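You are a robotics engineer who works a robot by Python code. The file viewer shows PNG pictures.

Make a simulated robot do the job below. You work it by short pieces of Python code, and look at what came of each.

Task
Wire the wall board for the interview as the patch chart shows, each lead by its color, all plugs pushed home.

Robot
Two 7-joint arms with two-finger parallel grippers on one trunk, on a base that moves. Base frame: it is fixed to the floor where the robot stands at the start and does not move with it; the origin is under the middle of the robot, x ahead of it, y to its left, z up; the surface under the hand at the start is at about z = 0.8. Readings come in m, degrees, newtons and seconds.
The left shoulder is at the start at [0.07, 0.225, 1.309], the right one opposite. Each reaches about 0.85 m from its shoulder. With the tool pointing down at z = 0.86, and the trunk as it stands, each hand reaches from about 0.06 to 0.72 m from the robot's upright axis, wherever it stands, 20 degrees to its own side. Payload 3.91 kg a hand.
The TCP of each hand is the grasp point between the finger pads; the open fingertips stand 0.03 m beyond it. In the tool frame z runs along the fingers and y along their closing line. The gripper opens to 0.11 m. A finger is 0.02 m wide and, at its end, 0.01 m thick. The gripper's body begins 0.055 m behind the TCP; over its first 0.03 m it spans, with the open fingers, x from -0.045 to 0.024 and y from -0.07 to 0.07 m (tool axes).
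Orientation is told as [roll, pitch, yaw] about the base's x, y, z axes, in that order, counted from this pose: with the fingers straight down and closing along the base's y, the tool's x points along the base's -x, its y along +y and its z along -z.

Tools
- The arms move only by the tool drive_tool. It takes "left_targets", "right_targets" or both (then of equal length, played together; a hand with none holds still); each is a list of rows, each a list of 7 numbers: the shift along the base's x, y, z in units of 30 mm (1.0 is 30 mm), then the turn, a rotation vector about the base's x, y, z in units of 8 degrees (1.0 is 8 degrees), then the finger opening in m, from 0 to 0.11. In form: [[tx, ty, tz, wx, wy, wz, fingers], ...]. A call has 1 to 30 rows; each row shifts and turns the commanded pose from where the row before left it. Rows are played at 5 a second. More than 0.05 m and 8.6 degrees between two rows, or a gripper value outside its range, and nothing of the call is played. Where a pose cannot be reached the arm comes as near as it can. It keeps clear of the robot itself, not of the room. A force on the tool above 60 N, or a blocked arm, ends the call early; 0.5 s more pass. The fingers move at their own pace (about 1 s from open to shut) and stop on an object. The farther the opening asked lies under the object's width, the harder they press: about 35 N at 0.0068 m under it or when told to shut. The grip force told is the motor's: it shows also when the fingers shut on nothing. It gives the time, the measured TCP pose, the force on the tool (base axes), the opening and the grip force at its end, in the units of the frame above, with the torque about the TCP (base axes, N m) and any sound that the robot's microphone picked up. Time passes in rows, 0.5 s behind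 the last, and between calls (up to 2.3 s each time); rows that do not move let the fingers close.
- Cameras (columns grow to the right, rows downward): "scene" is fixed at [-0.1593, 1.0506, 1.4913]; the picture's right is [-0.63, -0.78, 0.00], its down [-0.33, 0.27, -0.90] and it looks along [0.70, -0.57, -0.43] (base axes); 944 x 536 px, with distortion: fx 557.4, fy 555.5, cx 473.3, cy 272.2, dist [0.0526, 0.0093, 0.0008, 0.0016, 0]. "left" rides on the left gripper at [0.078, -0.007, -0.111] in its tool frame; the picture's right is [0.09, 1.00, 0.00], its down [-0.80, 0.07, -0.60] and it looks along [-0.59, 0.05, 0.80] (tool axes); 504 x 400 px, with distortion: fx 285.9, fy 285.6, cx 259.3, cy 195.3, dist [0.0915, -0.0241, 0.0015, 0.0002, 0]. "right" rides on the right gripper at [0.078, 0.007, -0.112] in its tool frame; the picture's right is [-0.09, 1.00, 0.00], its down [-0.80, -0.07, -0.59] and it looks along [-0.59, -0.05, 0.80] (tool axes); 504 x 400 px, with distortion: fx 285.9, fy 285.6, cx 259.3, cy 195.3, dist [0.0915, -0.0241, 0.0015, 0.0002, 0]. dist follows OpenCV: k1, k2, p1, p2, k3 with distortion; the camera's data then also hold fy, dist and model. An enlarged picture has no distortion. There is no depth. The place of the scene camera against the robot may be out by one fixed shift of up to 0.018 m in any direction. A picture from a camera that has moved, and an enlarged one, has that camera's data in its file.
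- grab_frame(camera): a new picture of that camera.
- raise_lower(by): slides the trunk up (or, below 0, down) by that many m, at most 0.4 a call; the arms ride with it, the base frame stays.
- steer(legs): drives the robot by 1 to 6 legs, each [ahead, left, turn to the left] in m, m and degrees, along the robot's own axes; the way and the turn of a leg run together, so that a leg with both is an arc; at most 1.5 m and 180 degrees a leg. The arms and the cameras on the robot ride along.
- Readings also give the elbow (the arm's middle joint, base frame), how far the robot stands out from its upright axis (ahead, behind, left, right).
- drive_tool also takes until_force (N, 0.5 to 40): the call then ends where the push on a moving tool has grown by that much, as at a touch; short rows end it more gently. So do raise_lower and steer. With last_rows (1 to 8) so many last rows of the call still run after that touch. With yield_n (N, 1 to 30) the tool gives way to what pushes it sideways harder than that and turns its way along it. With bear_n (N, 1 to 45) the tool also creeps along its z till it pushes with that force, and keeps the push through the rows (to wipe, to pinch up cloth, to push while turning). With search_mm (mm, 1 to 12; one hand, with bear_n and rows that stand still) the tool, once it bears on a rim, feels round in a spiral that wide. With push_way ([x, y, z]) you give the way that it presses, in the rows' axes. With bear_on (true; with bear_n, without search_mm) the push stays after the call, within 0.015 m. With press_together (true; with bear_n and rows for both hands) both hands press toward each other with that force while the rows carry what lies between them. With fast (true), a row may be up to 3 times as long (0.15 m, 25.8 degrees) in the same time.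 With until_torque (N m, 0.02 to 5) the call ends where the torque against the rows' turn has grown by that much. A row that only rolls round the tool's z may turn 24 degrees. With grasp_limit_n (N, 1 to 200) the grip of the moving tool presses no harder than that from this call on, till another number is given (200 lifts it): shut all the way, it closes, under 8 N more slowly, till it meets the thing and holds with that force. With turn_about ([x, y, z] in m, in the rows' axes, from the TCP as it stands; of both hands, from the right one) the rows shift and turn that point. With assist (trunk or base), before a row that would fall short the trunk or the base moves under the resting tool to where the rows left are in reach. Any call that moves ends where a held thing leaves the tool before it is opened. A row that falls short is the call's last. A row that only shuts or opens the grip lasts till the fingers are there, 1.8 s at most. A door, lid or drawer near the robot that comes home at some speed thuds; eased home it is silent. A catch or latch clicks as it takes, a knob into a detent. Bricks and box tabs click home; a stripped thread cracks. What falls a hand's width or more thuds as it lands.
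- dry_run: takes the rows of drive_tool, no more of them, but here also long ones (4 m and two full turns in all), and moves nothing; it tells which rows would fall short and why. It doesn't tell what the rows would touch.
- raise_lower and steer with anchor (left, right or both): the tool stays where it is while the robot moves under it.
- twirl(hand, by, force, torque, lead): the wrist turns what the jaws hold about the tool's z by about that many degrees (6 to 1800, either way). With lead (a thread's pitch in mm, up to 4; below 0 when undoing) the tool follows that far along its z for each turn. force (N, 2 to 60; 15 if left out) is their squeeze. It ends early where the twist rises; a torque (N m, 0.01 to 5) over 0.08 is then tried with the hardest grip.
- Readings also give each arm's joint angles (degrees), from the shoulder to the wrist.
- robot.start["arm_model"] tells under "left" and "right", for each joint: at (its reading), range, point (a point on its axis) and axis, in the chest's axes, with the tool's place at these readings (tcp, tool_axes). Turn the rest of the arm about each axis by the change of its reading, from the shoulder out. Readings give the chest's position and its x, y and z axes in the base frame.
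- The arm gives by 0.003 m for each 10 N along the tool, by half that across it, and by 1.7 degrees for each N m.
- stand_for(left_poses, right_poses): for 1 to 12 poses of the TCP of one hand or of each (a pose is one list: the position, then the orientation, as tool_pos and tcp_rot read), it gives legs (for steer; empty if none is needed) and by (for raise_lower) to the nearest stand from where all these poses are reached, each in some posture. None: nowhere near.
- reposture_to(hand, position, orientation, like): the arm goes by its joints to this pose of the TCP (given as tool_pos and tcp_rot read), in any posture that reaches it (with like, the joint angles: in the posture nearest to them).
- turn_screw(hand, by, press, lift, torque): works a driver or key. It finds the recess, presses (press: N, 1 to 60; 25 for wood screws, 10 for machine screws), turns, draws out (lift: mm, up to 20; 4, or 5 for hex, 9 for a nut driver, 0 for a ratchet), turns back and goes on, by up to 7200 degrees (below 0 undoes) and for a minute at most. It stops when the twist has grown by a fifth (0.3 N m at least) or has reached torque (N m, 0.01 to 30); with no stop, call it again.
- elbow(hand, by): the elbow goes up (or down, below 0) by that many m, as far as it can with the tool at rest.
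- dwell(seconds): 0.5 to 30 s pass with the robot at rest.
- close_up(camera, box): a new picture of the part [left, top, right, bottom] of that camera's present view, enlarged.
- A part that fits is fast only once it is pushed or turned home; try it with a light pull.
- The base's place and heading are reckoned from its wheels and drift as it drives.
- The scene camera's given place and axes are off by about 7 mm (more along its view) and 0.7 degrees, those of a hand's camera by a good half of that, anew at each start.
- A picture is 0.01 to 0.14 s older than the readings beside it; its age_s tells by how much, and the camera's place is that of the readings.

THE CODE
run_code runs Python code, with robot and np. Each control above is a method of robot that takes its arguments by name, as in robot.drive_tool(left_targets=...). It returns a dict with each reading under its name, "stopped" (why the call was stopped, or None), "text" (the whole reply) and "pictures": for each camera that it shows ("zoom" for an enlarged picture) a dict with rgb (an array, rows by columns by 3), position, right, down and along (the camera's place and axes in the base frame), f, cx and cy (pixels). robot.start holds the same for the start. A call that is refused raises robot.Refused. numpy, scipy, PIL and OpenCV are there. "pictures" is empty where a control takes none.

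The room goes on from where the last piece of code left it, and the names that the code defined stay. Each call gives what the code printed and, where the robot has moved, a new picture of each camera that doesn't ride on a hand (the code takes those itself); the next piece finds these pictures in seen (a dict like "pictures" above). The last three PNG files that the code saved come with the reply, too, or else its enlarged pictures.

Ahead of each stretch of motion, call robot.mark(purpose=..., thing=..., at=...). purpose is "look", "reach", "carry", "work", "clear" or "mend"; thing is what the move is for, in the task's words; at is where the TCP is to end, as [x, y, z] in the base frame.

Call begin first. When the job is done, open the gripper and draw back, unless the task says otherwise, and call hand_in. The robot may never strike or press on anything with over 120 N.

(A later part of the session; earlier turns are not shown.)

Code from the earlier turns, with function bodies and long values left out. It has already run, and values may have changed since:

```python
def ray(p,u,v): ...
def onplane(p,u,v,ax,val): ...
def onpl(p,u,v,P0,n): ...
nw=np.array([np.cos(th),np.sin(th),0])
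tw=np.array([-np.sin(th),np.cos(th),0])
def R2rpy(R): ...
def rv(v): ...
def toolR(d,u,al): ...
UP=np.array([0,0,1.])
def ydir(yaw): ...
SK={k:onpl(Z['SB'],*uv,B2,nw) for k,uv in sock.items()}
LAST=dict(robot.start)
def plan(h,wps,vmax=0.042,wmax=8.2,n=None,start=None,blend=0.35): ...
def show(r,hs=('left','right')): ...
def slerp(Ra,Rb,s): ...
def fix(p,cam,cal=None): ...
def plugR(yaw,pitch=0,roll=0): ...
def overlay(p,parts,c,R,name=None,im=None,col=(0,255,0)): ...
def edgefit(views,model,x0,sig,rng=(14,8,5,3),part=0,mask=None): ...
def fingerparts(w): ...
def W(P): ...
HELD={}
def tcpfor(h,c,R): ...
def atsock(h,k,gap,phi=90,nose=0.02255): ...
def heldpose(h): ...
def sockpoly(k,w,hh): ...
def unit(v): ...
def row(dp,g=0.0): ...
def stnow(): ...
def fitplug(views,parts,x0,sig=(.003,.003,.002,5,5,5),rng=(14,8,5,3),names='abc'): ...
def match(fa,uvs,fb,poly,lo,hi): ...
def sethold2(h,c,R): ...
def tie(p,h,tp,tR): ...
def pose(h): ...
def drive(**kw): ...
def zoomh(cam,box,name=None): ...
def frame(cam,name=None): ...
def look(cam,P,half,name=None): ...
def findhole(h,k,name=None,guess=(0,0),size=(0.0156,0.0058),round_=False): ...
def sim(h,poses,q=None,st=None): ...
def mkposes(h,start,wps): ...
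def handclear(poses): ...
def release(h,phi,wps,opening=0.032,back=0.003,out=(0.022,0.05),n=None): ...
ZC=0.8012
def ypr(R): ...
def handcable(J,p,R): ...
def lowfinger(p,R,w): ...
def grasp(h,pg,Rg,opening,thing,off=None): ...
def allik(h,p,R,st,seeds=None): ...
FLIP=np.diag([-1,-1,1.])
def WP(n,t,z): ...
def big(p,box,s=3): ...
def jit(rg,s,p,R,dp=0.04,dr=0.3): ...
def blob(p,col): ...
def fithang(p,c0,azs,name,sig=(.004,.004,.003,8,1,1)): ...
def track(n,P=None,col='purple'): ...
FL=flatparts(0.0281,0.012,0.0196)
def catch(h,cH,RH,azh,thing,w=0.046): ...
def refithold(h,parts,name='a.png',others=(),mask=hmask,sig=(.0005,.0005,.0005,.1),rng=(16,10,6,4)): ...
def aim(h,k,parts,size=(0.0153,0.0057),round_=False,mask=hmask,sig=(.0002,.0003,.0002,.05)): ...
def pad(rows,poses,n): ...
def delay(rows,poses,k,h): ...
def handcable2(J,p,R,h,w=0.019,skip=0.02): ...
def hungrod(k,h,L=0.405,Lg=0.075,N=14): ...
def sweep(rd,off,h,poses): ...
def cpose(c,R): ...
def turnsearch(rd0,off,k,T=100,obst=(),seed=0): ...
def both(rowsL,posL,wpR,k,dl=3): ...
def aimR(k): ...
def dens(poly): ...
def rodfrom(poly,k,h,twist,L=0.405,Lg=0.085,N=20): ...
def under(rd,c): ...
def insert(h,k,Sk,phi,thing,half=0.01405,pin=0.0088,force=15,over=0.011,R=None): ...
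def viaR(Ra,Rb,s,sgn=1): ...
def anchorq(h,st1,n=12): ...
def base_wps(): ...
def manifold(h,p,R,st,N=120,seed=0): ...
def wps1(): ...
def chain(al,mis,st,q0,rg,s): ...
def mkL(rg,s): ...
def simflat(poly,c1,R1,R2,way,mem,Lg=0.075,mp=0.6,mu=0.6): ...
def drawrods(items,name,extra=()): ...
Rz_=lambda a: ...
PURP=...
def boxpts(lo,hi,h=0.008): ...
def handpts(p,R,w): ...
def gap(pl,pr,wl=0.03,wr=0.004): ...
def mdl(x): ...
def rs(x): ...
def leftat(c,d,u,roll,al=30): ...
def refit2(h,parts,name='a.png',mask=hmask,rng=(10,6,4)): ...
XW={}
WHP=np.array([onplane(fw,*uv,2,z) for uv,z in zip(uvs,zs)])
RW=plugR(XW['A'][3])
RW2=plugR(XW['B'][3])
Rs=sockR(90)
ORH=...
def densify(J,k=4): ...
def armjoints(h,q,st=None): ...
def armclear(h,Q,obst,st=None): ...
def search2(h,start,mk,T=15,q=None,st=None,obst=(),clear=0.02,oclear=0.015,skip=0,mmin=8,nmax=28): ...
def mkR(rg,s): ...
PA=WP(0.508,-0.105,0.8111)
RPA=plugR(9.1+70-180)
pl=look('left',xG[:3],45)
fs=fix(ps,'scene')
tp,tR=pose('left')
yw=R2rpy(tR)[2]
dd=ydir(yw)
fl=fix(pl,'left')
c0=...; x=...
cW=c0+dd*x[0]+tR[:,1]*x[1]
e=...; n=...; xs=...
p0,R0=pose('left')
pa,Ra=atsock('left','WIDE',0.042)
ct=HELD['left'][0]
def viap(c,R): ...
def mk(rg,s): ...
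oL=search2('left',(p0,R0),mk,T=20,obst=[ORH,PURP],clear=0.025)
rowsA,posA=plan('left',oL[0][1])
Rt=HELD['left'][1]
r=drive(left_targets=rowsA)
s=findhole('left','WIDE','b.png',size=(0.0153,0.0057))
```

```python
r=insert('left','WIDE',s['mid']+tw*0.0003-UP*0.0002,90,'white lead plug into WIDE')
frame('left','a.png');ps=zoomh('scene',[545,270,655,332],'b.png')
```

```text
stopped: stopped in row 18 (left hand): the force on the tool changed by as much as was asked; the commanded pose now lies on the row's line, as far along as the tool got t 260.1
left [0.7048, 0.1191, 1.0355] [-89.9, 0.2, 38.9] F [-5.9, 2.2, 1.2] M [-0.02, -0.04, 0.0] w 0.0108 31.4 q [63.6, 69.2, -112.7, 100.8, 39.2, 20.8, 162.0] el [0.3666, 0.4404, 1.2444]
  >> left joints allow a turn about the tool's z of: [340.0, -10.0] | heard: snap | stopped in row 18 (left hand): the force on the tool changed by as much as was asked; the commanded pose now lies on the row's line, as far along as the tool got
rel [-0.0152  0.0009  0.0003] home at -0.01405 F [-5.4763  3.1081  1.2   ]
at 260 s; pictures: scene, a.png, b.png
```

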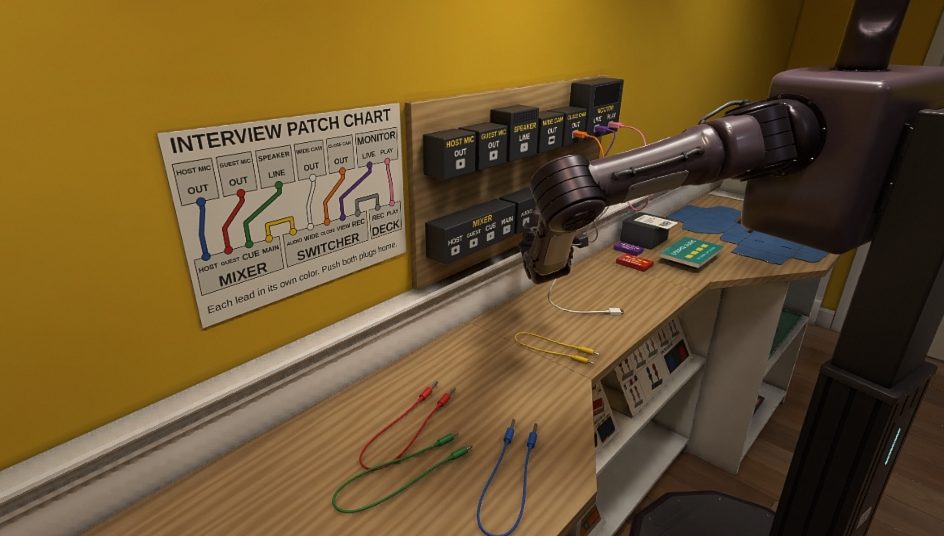

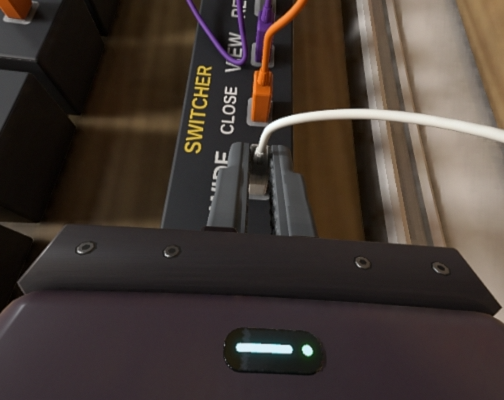

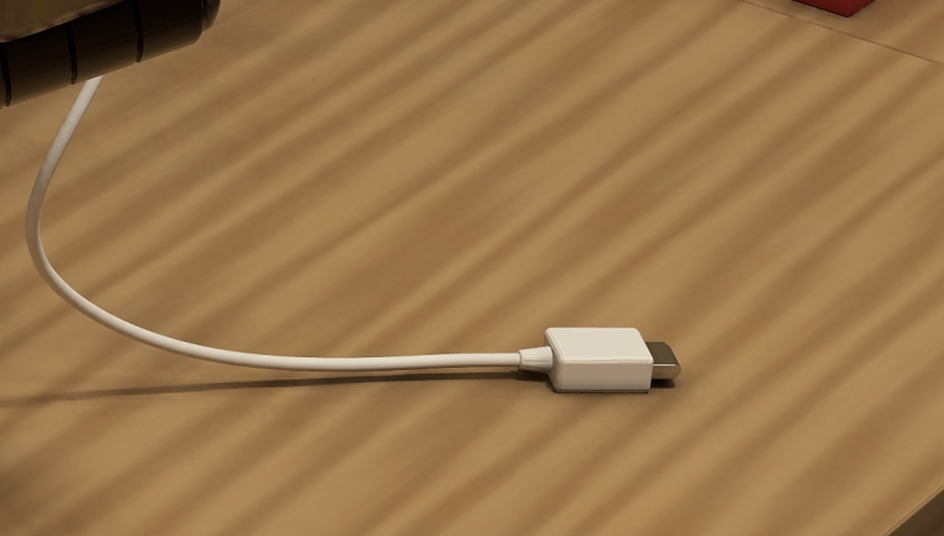

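```python
fs=fix(ps,'scene');P=onplane(fs,600,358,2,ZC+0.006)
x,e,n=edgefit([fs],lambda x:(FL,np.r_[x[:2],ZC+0.006],plugR(x[2],0,90)),np.array([*P[:2],-130]),np.array([.004,.004,10]),rng=(20,14,8,5,3));xB=np.array([*x[:2],ZC+0.006,x[2],0,90]);print(W(xB[:3]),xB,e);overlay(fs,FL,xB[:3],plugR(*xB[3:]),'a.png')
dB=ydir(xB[3])
for uv in((400,362),(250,358),(120,325),(45,270),(32,220),(55,150),(92,80)):
    o,d_=ray(fs,*uv);nrm=unit(np.cross(UP,WP(0.68,-0.02,0)-xB[:3]*[1,1,0]));print(W(onpl(fs,*uv,xB[:3],nrm)).round(3),W(onpl(fs,*uv,xB[:3],np.cross(UP,dB))).round(3))
for h in('left','right'):
  for flip in(0,1):
    for al in(15,30,45,55):
        F=FLIP if flip else np.eye(3);Rg=toolR(dB,UP,al)@F;pg=xB[:3]-0.027*Rg[:,2];Ri=toolR(nw,UP,al)@F;pi=SK['WCAM']-nw*0.014-0.027*Ri[:,2]
        print(h,flip,al,allik(h,pg,Rg,stnow())[:1],allik(h,pi,Ri,stnow())[:1],float(handcable(ORH,pg,Rg).min()))
```

```text
[ 0.5627 -0.0939  0.8072] [   0.5705   -0.0034    0.8072 -128.946     0.       90.    ] 0.557597851710315
[ 0.61  -0.064  0.801] [ 0.605 -0.056  0.806]
[ 0.646 -0.041  0.797] [ 0.638 -0.027  0.807]
[ 0.679 -0.021  0.804] [ 0.666 -0.001  0.817]
[ 0.698 -0.008  0.82 ] [0.683 0.015 0.835]
[ 0.702 -0.006  0.836] [0.687 0.018 0.851]
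[ 0.698 -0.009  0.86 ] [0.683 0.015 0.873]
[ 0.691 -0.013  0.883] [0.677 0.009 0.896]
left 0 15 [(26, [72, 29, -107, 88, -58, -1, 21])] [(4, [132, 26, -117, 88, -80, 23, 160])] 0.013
left 0 30 [(23, [64, 32, -98, 78, -60, 13, 8])] [(2, [130, 33, -110, 103, -79, 3, 169])] 0.013
left 0 45 [(24, [63, 29, -101, 65, -59, 34, -1])] [(2, [41, 20, -32, 120, 21, -113, 23])] 0.031
left 0 55 [(25, [63, 24, -107, 53, -58, 51, -6])] [(11, [40, 29, -39, 125, 22, -104, 31])] 0.058
left 1 15 [(12, [2, -7, -19, 90, 43, -102, 31])] [(8, [135, 25, -122, 89, -75, 26, -19])] 0.013
left 1 30 [(4, [7, -14, -5, 82, 44, -110, 19])] [(9, [134, 31, -116, 104, -75, 6, -9])] 0.013
left 1 45 [(6, [51, 26, -76, 58, -77, 18, 166])] [(8, [133, 33, -115, 115, -75, -13, 0])] 0.03
left 1 55 [(6, [56, 20, -90, 42, -77, 40, 158])] [(10, [30, 11, -18, 125, -28, -104, -125])] 0.027
right 0 15 [(6, [25, -17, -55, 57, 50, -105, 130])] [] 0.013
right 0 30 [] [(6, [119, -12, -97, 63, -78, 4, 155])] 0.013
right 0 45 [] [(8, [56, -14, -55, 88, 33, -101, 15])] 0.031
right 0 55 [] [(15, [56, -8, -62, 94, 33, -94, 22])] 0.058
right 1 15 [(8, [22, -15, -50, 62, 29, -104, -33])] [] 0.013
right 1 30 [] [(9, [126, -13, -107, 66, -69, 15, -19])] 0.013
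right 1 45 [] [(15, [123, -8, -103, 81, -69, -9, -11])] 0.03
right 1 55 [] [(14, [120, -6, -101, 88, -70, -24, -7])] 0.027
at 260 s; pictures: a.png
```

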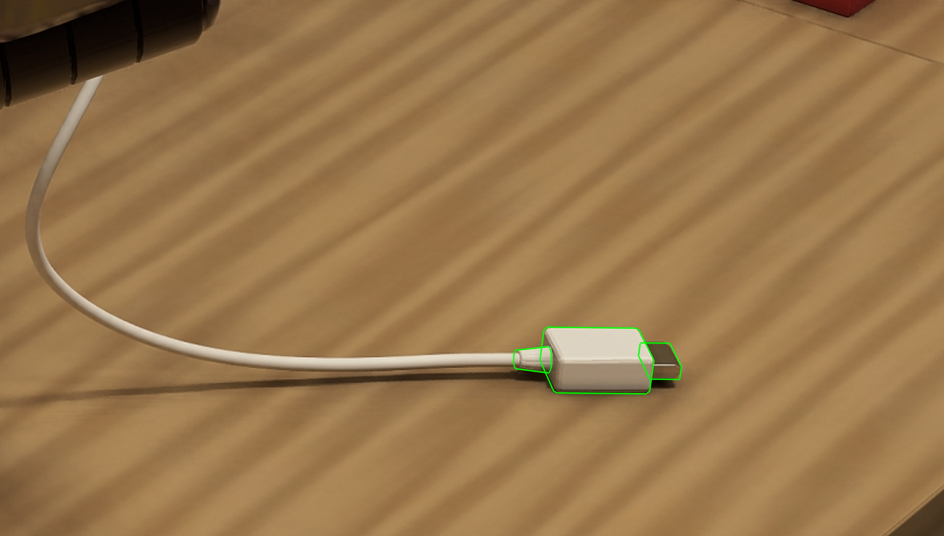

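```python
WHH=np.array([WP(*a) for a in[(0.714,-0.016,1.035),(0.69,-0.016,1.025),(0.675,-0.01,0.98),(0.685,0.0,0.89),(0.692,0.006,0.84),(0.672,-0.01,0.812),(0.61,-0.06,0.805),(0.58,-0.078,0.807)]])
def flatgrasp(x,al,back=0.003,clear=-0.0003):
    d=ydir(x[3]);R=toolR(d,UP,al);p=x[:3]-d*back-0.0245*R[:,2];lift=(ZC+clear-lowfinger(p,R,0.03))/-R[2,2];return p-R[:,2]*lift,R
for al in(22,28):
    pg,Rg=flatgrasp(xB,al);ct=Rg.T@(xB[:3]-pg);Ri=toolR(nw,UP,al);pi=SK['WCAM']-nw*0.014-Ri@ct
    print(al,ct,[float(handcable(o,pg,Rg).min()) for o in(ORH,WHH[:5])],handclear([(pi,Ri)]))
    q0=np.radians(allik('left',pg,Rg,stnow())[0][1]);print(np.degrees(q0),armclear('left',[q0],[ORH,WHH]))
    for dz in(0,0.07,0.13):
        st=np.array(stnow())+[0,0,0,dz];s0=pg+UP*dz
        P=mkposes('left',(s0,Rg),[(WP(0.56,-0.03,1.08),slerp(Rg,Ri,0.5),0),(pi-nw*0.1,Ri,0),(pi,Ri,0)]);Q,e,m=sim('left',P,q0,tuple(st));print('  ',dz,round(e,4),m.round(),np.degrees(Q[-1]).round())
```

```text
22 [-0.0028  0.      0.0282] [0.013, -0.002] {'counter': (0.479, 0), 'boxes': (0.009, 0), 'rail': (0.35, 0), 'wall': (0.064, 0)}
[  72.   30. -108.   84.  -55.    8.   17.] (0.0, 0.061)
   0 0.0151 [29. 28. 27. 26. 24. 22. 20. 16. 13. 10.  6.  2.  0.  0.  0.  0.  0.  0.  1.  2.  3.] [ 129.   30. -110.   96.  -81.   12.  164.]
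   0.07 0.0231 [29. 29. 29. 29. 28. 27. 24. 20. 17. 15. 14.  9.  4.  0.  0.  0.  0.  0.  0.  1.  2.] [ 116.   34. -104.   99.  -82.    0.  166.]
   0.13 0.0216 [29. 30. 31. 31. 32. 32. 29. 25. 22. 19. 18. 17. 11.  6.  0.  0.  0.  0.  0.  2.  2.] [104.  35. -99.  99. -82. -10. 165.]
28 [-0.0026 -0.      0.0294] [0.013, -0.012] {'counter': (0.472, 0), 'boxes': (0.019, 0), 'rail': (0.347, 0), 'wall': (0.075, 0)}
[ 65.  32. -98.  79. -61.  11.   9.] (-0.014, 0.041)
   0 0.0285 [24. 24. 24. 24. 24. 23. 19. 15. 11.  9.  7.  2.  0.  0.  0.  0.  0.  0.  0.  1.  2.] [ 128.   33. -107.  101.  -82.    4.  168.]
   0.07 0.0349 [24. 25. 26. 27. 28. 29. 23. 19. 15. 13. 11. 10.  4.  0.  1.  0.  0.  0.  0.  0.  1.] [ 114.   36. -102.  104.  -83.   -8.  169.]
   0.13 0.0314 [24. 26. 28. 30. 31. 33. 28. 24. 20. 17. 15. 14. 13.  5.  0.  0.  0.  0.  0.  0.  1.] [101.  37. -96. 104. -83. -18. 168.]
at 260 s; pictures: none, as the robot has not moved
```

```python
print(stnow(),LAST['trunk travel left (down, up)'])
x0,y0,h0,z0=stnow();al=20
pg,Rg=flatgrasp(xB,al,back=0.005);ct=Rg.T@(xB[:3]-pg);Ri=toolR(nw,UP,al);pi=SK['WCAM']-nw*0.014-Ri@ct;print(handclear([(pi,Ri)]))
seed=[np.radians([120,30,-110,95,-75,10,160])]
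for dz in(0,0.13):
  for dt in(0,0.1):
    for dn in(0,-0.06):
      o=[]
      for dh in(-15,0,15,30):
        b=np.array([x0,y0,0])+tw*dt+nw*dn;st=(b[0],b[1],h0+dh,z0+dz)
        a=allik('left',pi,Ri,st,seed);b_=allik('left',pi-nw*0.06,Ri,st,seed);o.append((dh,a[0][0] if a else None,b_[0][0] if b_ else None))
      print(dz,dt,dn,o)
print(allik('left',pi,Ri,(x0,y0,h0,z0+0.13),seed))
ps=zoomh('scene',[480,85,600,153],'a.png')
```

```text
(0.1653, -0.0502, -2.9, 1.3076) [-0.802, 0.138]
{'counter': (0.48, 0), 'boxes': (0.007, 0), 'rail': (0.351, 0), 'wall': (0.062, 0)}
0 0 0 [(-15, None, None), (0, 4, None), (15, 6, 5), (30, 7, 8)]
0 0 -0.06 [(-15, 0, None), (0, 4, 4), (15, 5, 6), (30, None, 7)]
0 0.1 0 [(-15, None, None), (0, 4, None), (15, 4, 3), (30, None, None)]
0 0.1 -0.06 [(-15, 1, None), (0, 3, 4), (15, None, 4), (30, None, None)]
0.13 0 0 [(-15, 1, None), (0, 6, None), (15, 8, 3), (30, 8, 8)]
0.13 0 -0.06 [(-15, 3, 1), (0, 7, 6), (15, 7, 8), (30, None, 8)]
0.13 0.1 0 [(-15, None, None), (0, 1, None), (15, 5, 0), (30, None, 0)]
0.13 0.1 -0.06 [(-15, 4, None), (0, 5, 1), (15, 4, 5), (30, None, None)]
[(6, [110, 34, -107, 99, -77, -4, 166])]
at 260 s; pictures: a.png
```

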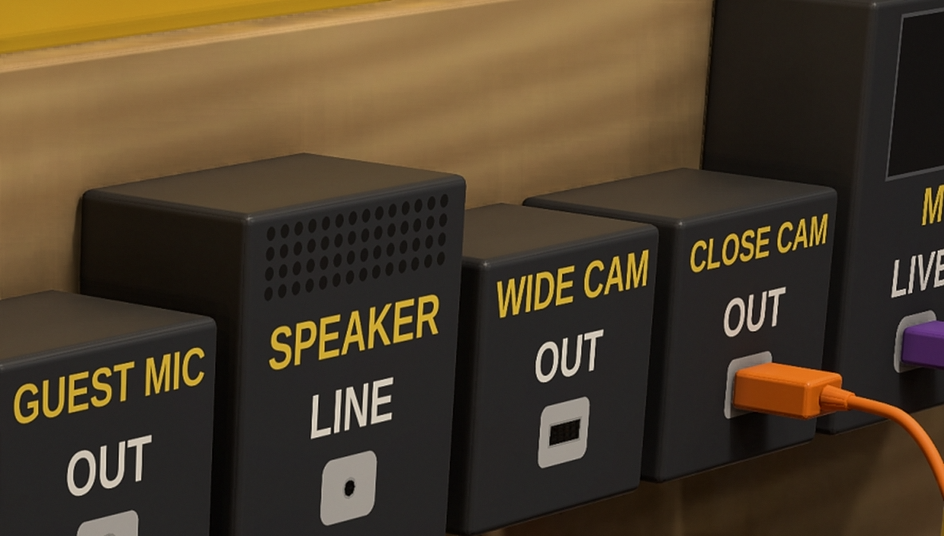

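```python
fs=fix(ps,'scene')
for uv in((463,178),(248,217),(657,227),(485,262)):print(W(onpl(fs,*uv,SK['WCAM'],nw)).round(4))
frame('right','a.png');FLw=frame('left');zoomh('left',[200,0,350,119],'b.png')
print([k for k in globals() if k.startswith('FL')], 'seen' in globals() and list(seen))
```

```text
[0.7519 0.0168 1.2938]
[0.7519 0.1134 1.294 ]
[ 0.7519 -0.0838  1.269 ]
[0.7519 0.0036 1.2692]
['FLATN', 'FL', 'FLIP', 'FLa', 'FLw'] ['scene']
at 260 s; pictures: a.png, b.png
```

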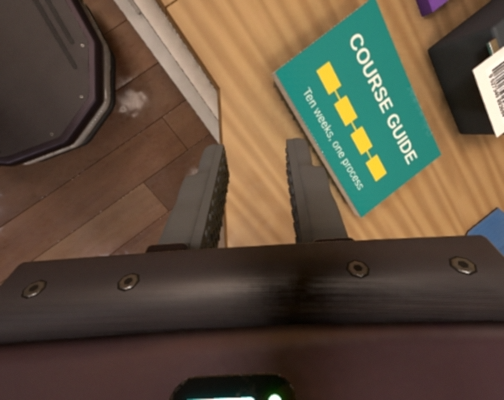

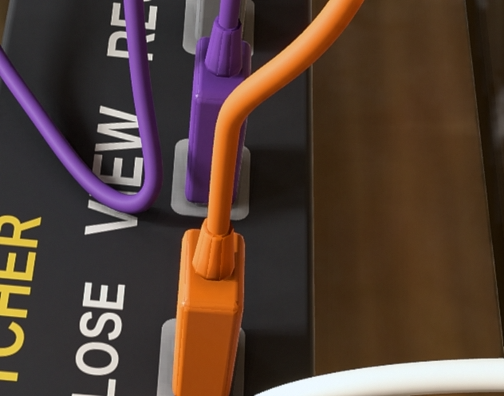

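```python
fs=fix(look('scene',WP(0.68,-0.1,1.1),90,'a.png'),'scene')
fl=fix(tie(FLw,'left',pa+np.array([0,0,-0.001]),Ra),'left')
poly=[(365,397),(410,415),(440,450),(480,452),(520,410),(550,350),(575,285),(610,250),(640,260)]
X=match(fl,[(258,108),(272,92),(287,76),(293,50),(283,20),(265,0)],fs,poly,0.1,0.4);print(W(X).round(3))
for uv in poly[3:]+[(648,280),(630,297)]:print(uv,[W(onpl(fs,*uv,WP(0,t,0),tw)).round(3).tolist() for t in(-0.14,-0.11)])
```

```text
[0.6956 0.0429 1.035 ] 0.3
[0.7096 0.0201 1.0248] 0.3
[0.675  0.032  1.0189] 0.5
[0.6689 0.0184 1.0167] 0.2
[ 0.6687 -0.0021  1.0237] 0.3
[ 0.6647 -0.0108  1.0357] 0.2
[[ 0.694 -0.068  1.035]
 [ 0.704 -0.093  1.025]
 [ 0.671 -0.076  1.019]
 [ 0.663 -0.088  1.017]
 [ 0.66  -0.108  1.024]
 [ 0.655 -0.116  1.036]]
(480, 452) [[0.688, -0.14, 0.996], [0.671, -0.11, 1.009]]
(520, 410) [[0.669, -0.14, 1.023], [0.653, -0.11, 1.035]]
(550, 350) [[0.657, -0.14, 1.056], [0.64, -0.11, 1.067]]
(575, 285) [[0.648, -0.14, 1.09], [0.632, -0.11, 1.1]]
(610, 250) [[0.632, -0.14, 1.11], [0.616, -0.11, 1.12]]
(640, 260) [[0.616, -0.14, 1.109], [0.601, -0.11, 1.118]]
(648, 280) [[0.611, -0.14, 1.1], [0.596, -0.11, 1.11]]
(630, 297) [[0.619, -0.14, 1.09], [0.604, -0.11, 1.1]]
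at 260 s; pictures: a.png
```

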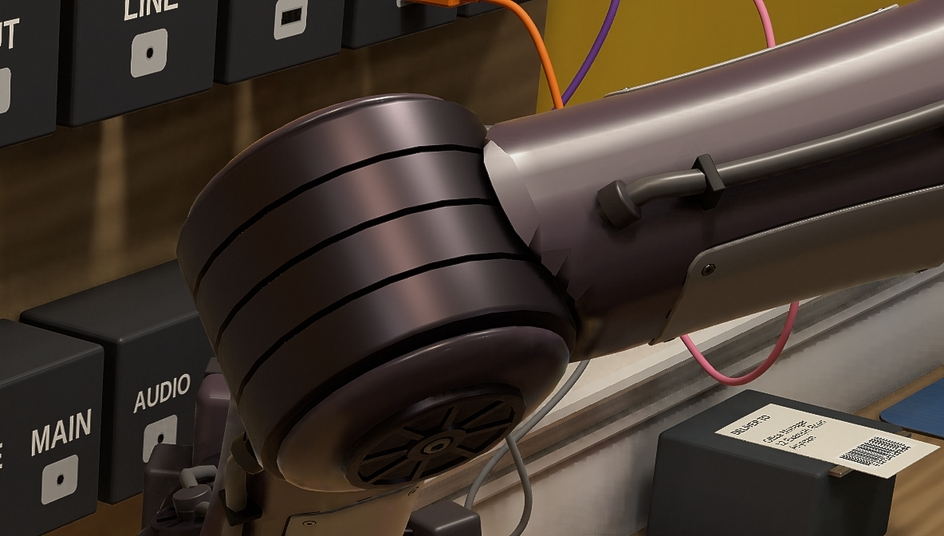

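```python
ORH=np.array([WP(*a) for a in[(0.712,-0.072,1.035),(0.69,-0.07,1.033),(0.671,-0.076,1.018),(0.663,-0.088,1.015),(0.655,-0.116,1.034),(0.65,-0.128,1.06),(0.645,-0.135,1.092),(0.63,-0.138,1.11),(0.608,-0.133,1.103),(0.62,-0.135,1.09),(0.635,-0.135,1.11),(0.657,-0.138,1.148),(0.688,-0.145,1.2),(0.712,-0.142,1.215)]])
for al in(8,11,14,18):
    pg,Rg=flatgrasp(xB,al,back=0.003);ct=Rg.T@(xB[:3]-pg);Ri=toolR(nw,UP,al);pi=SK['WCAM']-nw*0.014-Ri@ct
    q0=np.radians(allik('left',pg,Rg,stnow(),[np.radians([72,30,-108,84,-55,8,17])])[0][1])
    print(al,[float(handcable(o,pg,Rg).min()) for o in(ORH,WHH[:5])],armclear('left',[q0],[ORH,WHH]),[[allik('left',pi-nw*g,Ri,(x0,y0,h0+dh,z0+dz),seed)[:1] for g in(0,0.051)] for dz,dh in((0,0),(0.13,0))])
```

```text
8 [0.021, 0.012] (0.02, 0.093) [[[(3, [132, 22, -121, 81, -80, 33, 155])], [(3, [136, 27, -118, 95, -80, 32, 164])]], [[(6, [112, 29, -112, 87, -78, 13, 159])], [(4, [115, 33, -111, 100, -77, 11, 168])]]]
11 [0.018, 0.003] (0.02, 0.084) [[[(3, [132, 24, -119, 85, -80, 28, 157])], [(3, [136, 28, -116, 98, -80, 28, 166])]], [[(6, [112, 30, -110, 90, -77, 8, 161])], [(2, [114, 34, -110, 103, -77, 8, 170])]]]
14 [0.017, 0.002] (0.017, 0.078) [[[(4, [132, 26, -117, 88, -80, 24, 159])], [(3, [136, 30, -115, 101, -80, 24, 168])]], [[(6, [111, 31, -109, 93, -77, 4, 162])], [(0, [114, 34, -109, 105, -77, 4, 172])]]]
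18 [0.017, -0.002] (0.011, 0.067) [[[(4, [131, 28, -115, 92, -80, 19, 162])], [(1, [136, 31, -113, 104, -80, 20, 171])]], [[(6, [110, 33, -107, 96, -77, -1, 165])], []]]
at 260 s; pictures: none, as the robot has not moved
```

```python
al=11;pg,Rg=flatgrasp(xB,al,back=0.003);ct=Rg.T@(xB[:3]-pg);Ri=toolR(nw,UP,al);pi=SK['WCAM']-nw*0.014-Ri@ct;pa=pi-nw*0.0505
pre=pg+UP*0.04+dB*0.012
tp,tR=pose('left');st0=(tp-nw*0.025+tw*0.05,tR)
def mk(rg,s):
    a=jit(rg,s,WP(0.58,0.05,0.99),slerp(tR,Rg,0.35),0.025,0.25);b=jit(rg,s,pre+UP*0.02+dB*0.02+tw*0.03-nw*0.015,slerp(tR,Rg,0.88),0.012,0.1)
    return [(a[0],a[1],0.034),(b[0],b[1],0.038),(pre,Rg,0.038)]
oL=search2('left',st0,mk,T=15,obst=[ORH,WHH[:5]],oclear=0.012)
q1=np.radians(oL[0][-1]);q1=sim('left',[(pg,Rg)],q1)[0][-1]
def mk2(rg,s):
    a=jit(rg,s,pg+UP*0.05+dB*0.02-nw*0.01+tw*0.01,slerp(Rg,Ri,0.1),0.006,0.05);b=jit(rg,s,WP(0.575,-0.0,1.06),slerp(Rg,Ri,0.5),0.03,0.3);c=jit(rg,s,pa-nw*0.04-UP*0.01,slerp(Rg,Ri,0.85),0.015,0.15)
    return [(*a,0),(*b,0),(*c,0),(pa,Ri,0)]
oC=search2('left',(pg,Rg),mk2,T=25,q=q1,obst=[ORH,WHH[:4]],oclear=0.012,clear=0.02)
```

```text
178 tried; score n err margin room cable q
-1.3 23 0.0 13.6 0.058 0.013 [  88.   24. -123.   97.  -50.    4.   36.]
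-1.5 23 0.0002 13.2 0.058 0.013 [  89.   23. -124.   97.  -50.    4.   37.]
-1.7 23 0.0002 12.9 0.06 0.013 [  90.   23. -126.   98.  -48.    5.   38.]
347 tried; score n err margin room cable q
-20.7 20 0.0003 0.0 0.032 0.017 [ 135.   29. -115.   97.  -81.   27.  166.]
-20.9 19 0.0002 0.0 0.04 0.015 [ 134.   29. -115.   97.  -82.   27.  165.]
-21.0 19 0.0003 0.0 0.04 0.016 [ 132.   30. -112.   97.  -84.   25.  165.]
at 260 s; pictures: none, as the robot has not moved
```

```python
rowsA,posA=release('left',90,oL[0][1],opening=0.026)
t=robot.dry_run(left_targets=rowsA)['text'];print(len(rowsA),t)
if 'every row' in t:
    robot.mark(purpose='reach',thing='white lead second plug',at=[float(a) for a in pg])
    r=drive(left_targets=rowsA);show(r,('left',))
    pl=look('left',xB[:3],50);ps=look('scene',WP(0.65,-0.05,0.96),90,'c.png');frame('left','b.png')
    xB2=fitplug([pl],FL,xB,sig=(.003,.003,.00002,5,0.3,0.5))
```

```text
26 every row is in reach
stopped: None t 266.3
left [0.5695, -0.007, 0.8733] [-0.1, -11.4, -129.0] F [-0.1, 0.2, -0.6] M [0.0, -0.04, -0.01] w 0.0382 0.0 q [87.6, 25.2, -120.9, 98.2, -51.9, 2.6, 35.6] el [0.5307, 0.2681, 1.2804]
  >> left joints allow a turn about the tool's z of: [220.0, -150.0]
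fit [   0.5718   -0.0062    0.8072 -123.6404    6.8851   95.8356] 0.41 35
at 266 s; pictures: scene, c.png, b.png, a.png
```

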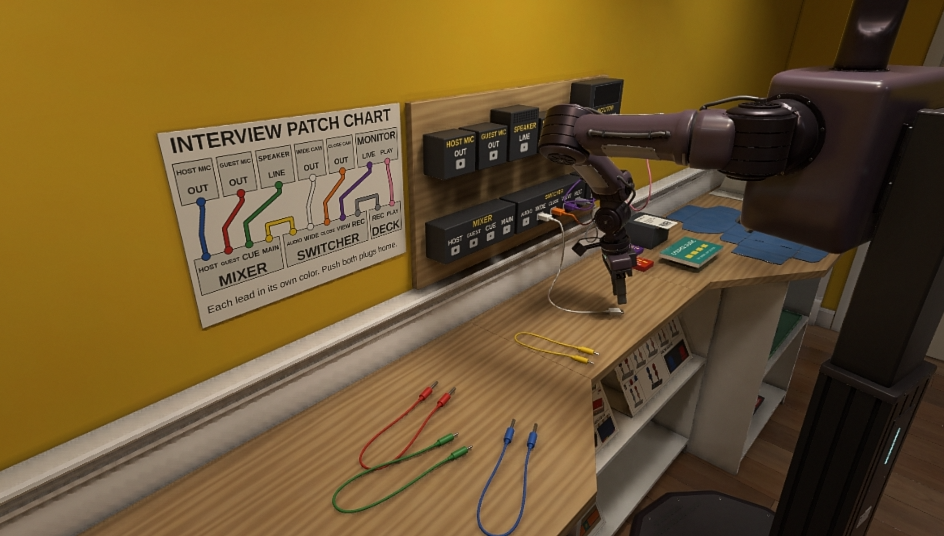

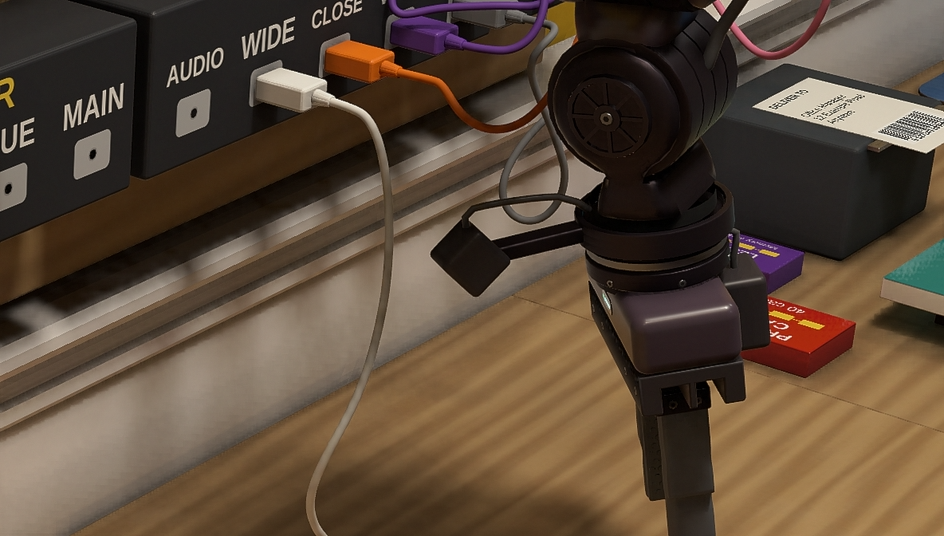

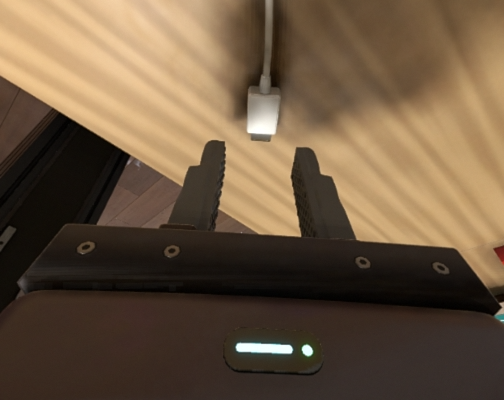

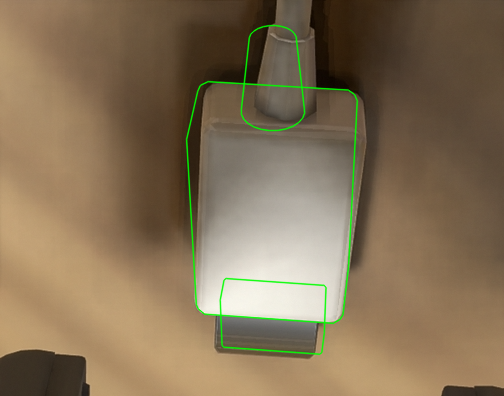

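```python
fl=fix(pl,'left');a=onplane(fl,281,133,2,ZC+0.012);b=onplane(fl,271,319,2,ZC+0.012);yw=np.degrees(np.arctan2(*(b-a)[1::-1]));P=(a+b)/2;print(W(P),yw,np.linalg.norm(a-b))
x,e,n=edgefit([fl],lambda x:(FL,np.r_[x[:2],ZC+0.006],plugR(x[2],0,90)),np.array([*P[:2],yw]),np.array([.002,.002,3]),rng=(8,5,3));xB=np.array([*x[:2],ZC+0.006,x[2],0,90]);print(W(xB[:3]),xB,e,n);overlay(fl,FL,xB[:3],plugR(*xB[3:]),'a.png');
```

```text
[ 0.5641 -0.0969  0.8132] -126.29428229777815 0.02636832060183002
[ 0.5643 -0.0966  0.8072] [   0.5725   -0.0059    0.8072 -127.9071    0.       90.    ] 0.30406841657759187 38
at 266 s; pictures: a.png
```

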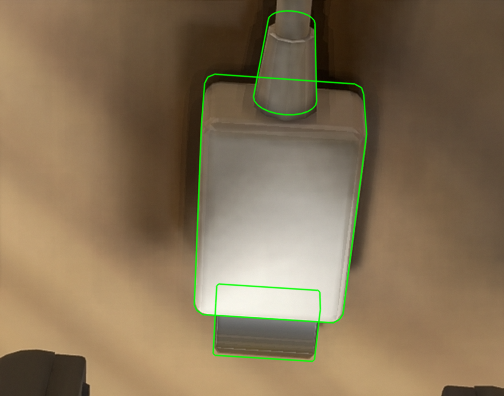

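```python
ps=look('scene',xB[:3]-dB*0.005,16);fs=fix(ps,'scene');dB=ydir(xB[3])
xs,e,n=edgefit([fs],lambda x:(FL,xB[:3]+dB*x[0]+UP*x[1],plugR(xB[3],x[2],90)),np.zeros(3),np.array([.003,.003,4]),rng=(30,20,12,6));print(xs,e,n);overlay(fs,FL,xB[:3]+dB*xs[0]+UP*xs[1],plugR(xB[3],xs[2],90),'b.png')
x,e,n=edgefit([fl],lambda x:(FL,np.r_[x[:2],ZC+0.006+0.013*np.sin(np.radians(abs(x[3])))],plugR(x[2],x[3],90)),np.array([*xB[:2],xB[3],2.5]),np.array([.002,.002,3,3]),rng=(8,5,3));print(x,e,n);overlay(fl,FL,np.r_[x[:2],ZC+0.006+0.013*np.sin(np.radians(abs(x[3])))],plugR(x[2],x[3],90),'a.png');
```

```text
[ 0.0003 -0.0017  1.3487] 0.854196533850887 41
[   0.5728   -0.0054 -127.9884    9.5198] 0.4236802081016643 56
at 266 s; pictures: b.png, a.png
```

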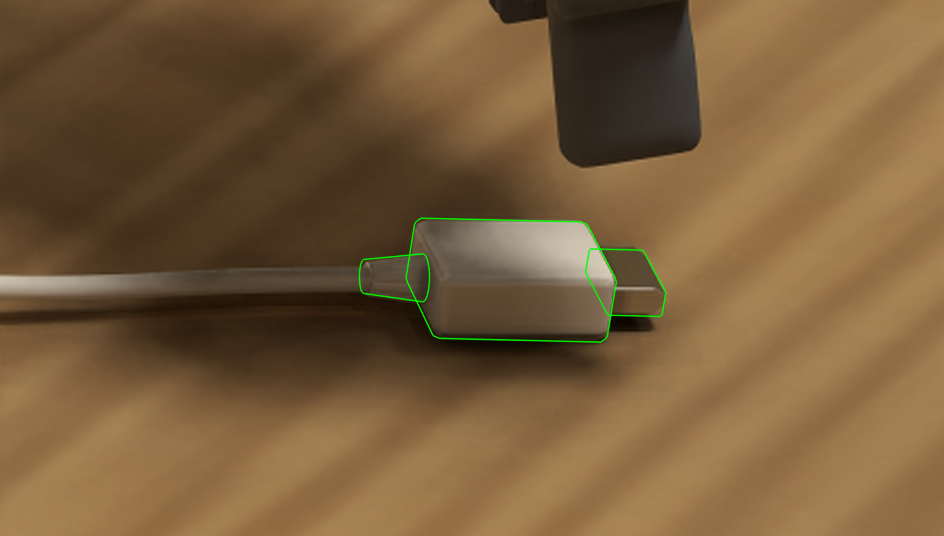

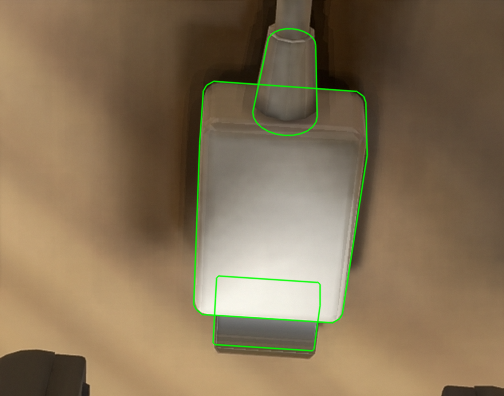

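```python
xB[:3]+=dB*0.0005;pg,Rg=flatgrasp(xB,11,back=0.003)
r=grasp('left',pg,Rg,0.034,'white lead second plug')
tp,tR=pose('left');yw=R2rpy(tR)[2]
c=xB[:3]-tR[:,1]*((xB[:3]-tp)@tR[:,1]);Rp=toolR(np.array([1.,0,0]),UP,11).T@np.array([[1,0,0],[0,0,-1],[0,1,0.]])
al_=np.degrees(np.arcsin(tR[:,2]@ydir(yw)));Rp=toolR(np.array([1.,0,0]),UP,al_+0.4).T@plugR(0,0,90);HELD['left']=(tR.T@(c-tp),Rp);print(al_,HELD['left'][0])
refit2('left',FL,mask=lambda p,V,m:abs(V[0])>0.012 and abs(V[2])<0.008)
ps=look('scene',xB[:3]-dB*0.005,16);overlay(fix(ps,'scene'),FL,heldpose('left')[0]-UP*0.0017,heldpose('left')[1],'b.png');
```

```text
stopped: None t 268.4
left [0.5764, -0.0009, 0.8339] [-0.1, -11.2, -128.1] F [-0.3, -0.1, -0.8] M [0.02, 0.02, 0.01] w 0.0188 34.7 q [82.9, 24.0, -122.6, 92.2, -48.5, 1.6, 32.4] el [0.5288, 0.2628, 1.261]
  >> left joints allow a turn about the tool's z of: [220.0, -160.0]
target [ 0.577  -0.0001  0.8322] [   0.      -11.     -127.9071] est [ 0.577  -0.0005  0.8327]
11.3156823324437 [-0.0024 -0.      0.0264]
in hand [-0.0027 -0.      0.0053  0.0035] 0.45 15 [-0.005  -0.      0.0317]
kept [-0.0021 -0.0003  0.0266]
at 268 s; pictures: scene, a.png, b.png
```

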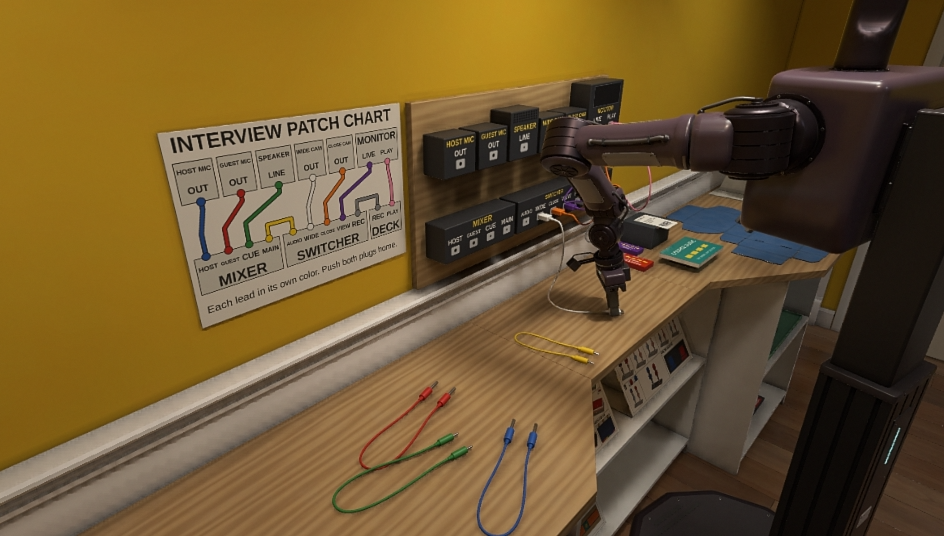

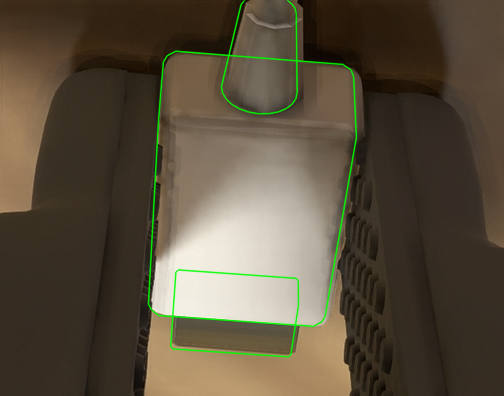

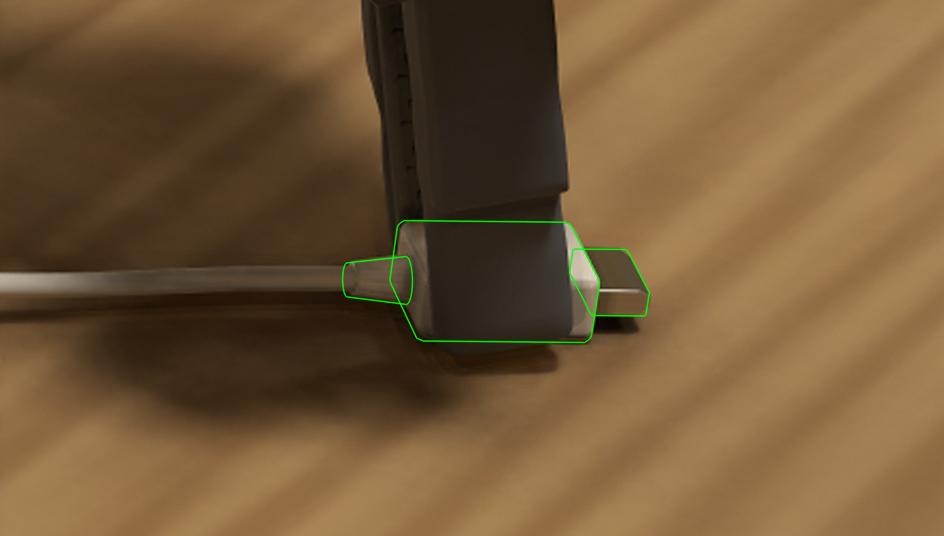

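```python
HELD['left']=(np.array([-0.0022,0.0,0.0267]),HELD['left'][1])
Rsock=np.c_[nw,tw,UP]@plugR(0,0,90)
pa,Ri=tcpfor('left',SK['WCAM']-nw*0.0645,Rsock);print(R2rpy(Ri),W(pa))
pg,Rg=pose('left');oC=search2('left',(pg,Rg),mk2,T=15,obst=[ORH,WHH[:4]],oclear=0.014,clear=0.02)
rowsA,posA=plan('left',oC[0][1]);print([W(p).round(2).tolist() for p,R in posA[::2]])
pe,_=tcpfor('left',SK['WCAM']-nw*0.008,Rsock)
t=robot.dry_run(left_targets=rowsA+[row((pe-pa)/3)]*3)['text'];print(len(rowsA),t)
if 'every row' in t:
    robot.mark(purpose='carry',thing='white lead second plug',at=[float(a) for a in pa])
    r=drive(left_targets=rowsA);show(r,('left',));print(W(heldpose('left')[0]-SK['WCAM']),[W(v).round(3) for v in heldpose('left')[1].T])
    frame('left','a.png');look('scene',SK['WCAM']-nw*0.03,40,'b.png')
```

```text
[  0.     -11.7157   9.128 ] [ 0.6799 -0.0421  1.2403]
197 tried; score n err margin room cable q
-21.0 19 0.0004 0.0 0.041 0.015 [ 134.   30. -113.   98.  -83.   26.  166.]
-21.3 20 0.0003 0.0 0.041 0.018 [ 135.   29. -115.   98.  -81.   27.  166.]
-21.3 19 0.0004 0.0 0.041 0.015 [ 133.   30. -112.   98.  -84.   25.  165.]
[[0.56, -0.09, 0.85], [0.55, -0.09, 0.9], [0.56, -0.09, 0.95], [0.57, -0.08, 1.0], [0.59, -0.07, 1.06], [0.6, -0.07, 1.12], [0.62, -0.07, 1.18], [0.65, -0.06, 1.23], [0.67, -0.05, 1.24], [0.68, -0.04, 1.24]]
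19 every row is in reach
stopped: None t 272.7
left [0.6782, 0.0671, 1.2417] [0.0, -11.3, 9.1] F [0.3, 0.1, -0.2] M [0.0, 0.03, -0.04] w 0.0189 35.1 q [142.3, 27.0, -123.5, 100.7, -73.5, 32.0, 169.0] el [0.4301, 0.2818, 1.516]
  >> left joints allow a turn about the tool's z of: [350.0, 0.0]
[-0.0644  0.0001  0.0003] [array([ 1.   ,  0.   , -0.005]), array([ 0.005, -0.002,  1.   ]), array([ 0.   , -1.   , -0.002])]
at 273 s; pictures: scene, a.png, b.png
```

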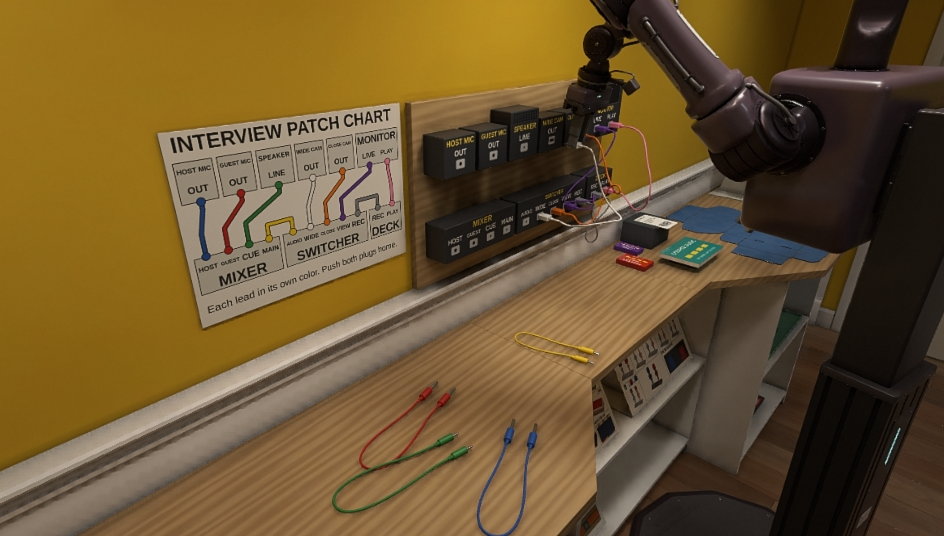

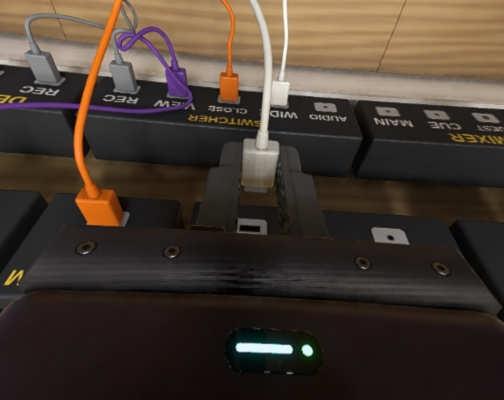

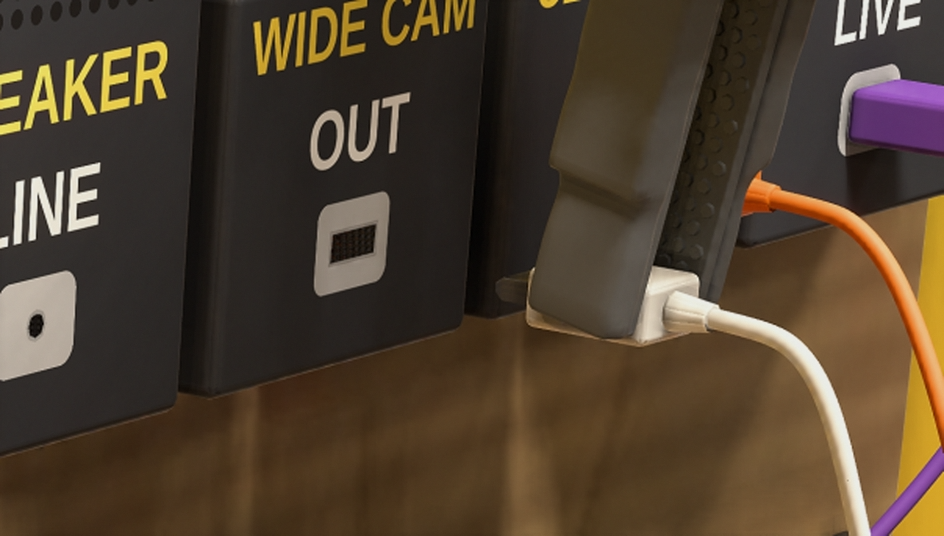

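```python
refit2('left',FL,mask=lambda p,V,m:abs(V[0])>0.012 and abs(V[2])<0.008,rng=(10,6,4));s=findhole('left','WCAM','b.png',size=(0.0153,0.0057));c,R=heldpose('left');print(W(c-s['mid']))
ps=look('scene',SK['WCAM']-nw*0.035,26);fs=fix(ps,'scene');im=overlay(fs,FL,c,R);overlay(fs,[sockpoly('WCAM',0.025,0.0184),sockpoly('WCAM',0.0153,0.0057)],np.zeros(3),np.eye(3),'c.png',im,(255,0,0));
```

```text
in hand [-0.0027  0.      0.0048  0.0037] 0.57 15 [-0.0049  0.      0.0315]
kept [-0.0021 -0.0002  0.0268]
hole t,z mm -0.8 -0.3 score 0.99
[-0.0645  0.0007  0.0005]
at 273 s; pictures: a.png, b.png, c.png
```

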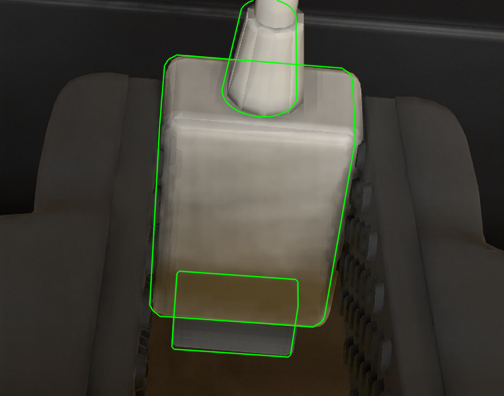

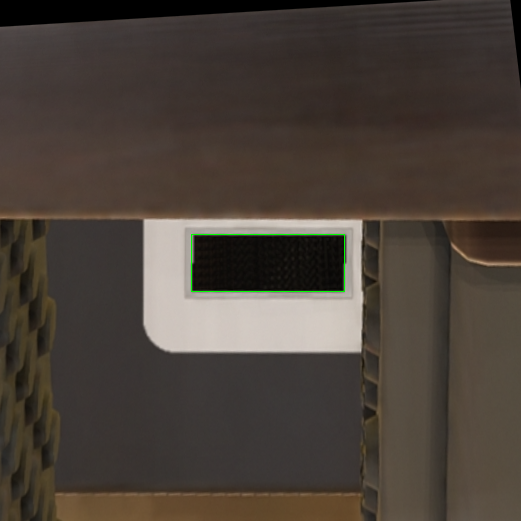

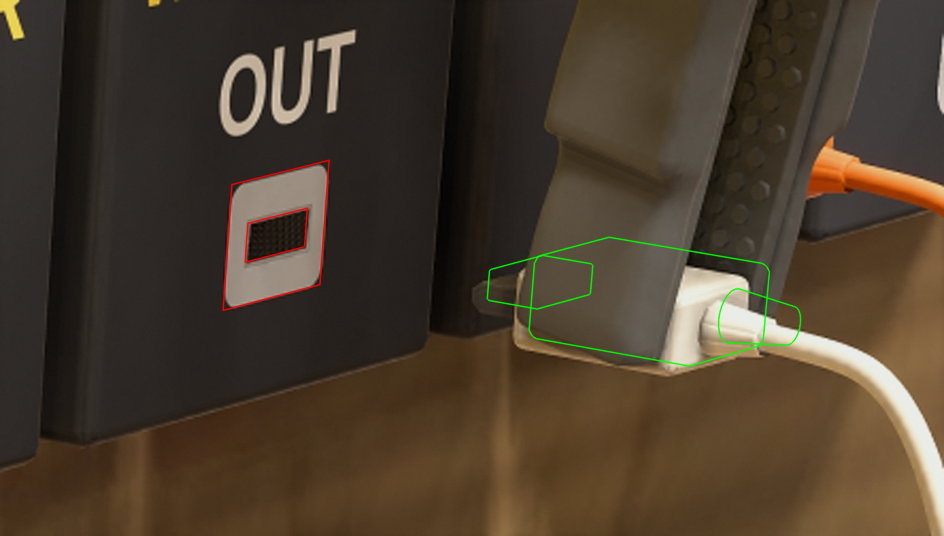

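```python
tp,tR=pose('left');im=overlay(fs,FL,c,R);overlay(fs,fingerparts(0.0192),tp,tR,'a.png',im,(255,0,0))
xs,e,n=edgefit([fs],lambda x:(FL,c+nw*x[0]+UP*x[1],R@rv([0,0,np.radians(x[2])])),np.array([0.003,-0.002,0]),np.array([.003,.003,2]),rng=(12,8,5),mask=lambda p,V,m:not(530<m[0]<690 and m[1]<340));print(xs,e,n)
overlay(fs,FL,c+nw*xs[0]+UP*xs[1],R@rv([0,0,np.radians(xs[2])]),'b.png');print(LAST['left_tool_pos'],tp)
```

```text
[ 0.0027 -0.002  -0.1224] 0.4779352290300234 34
[0.6782, 0.0671, 1.2417] [0.6782 0.0664 1.2407]
at 273 s; pictures: a.png, b.png
```

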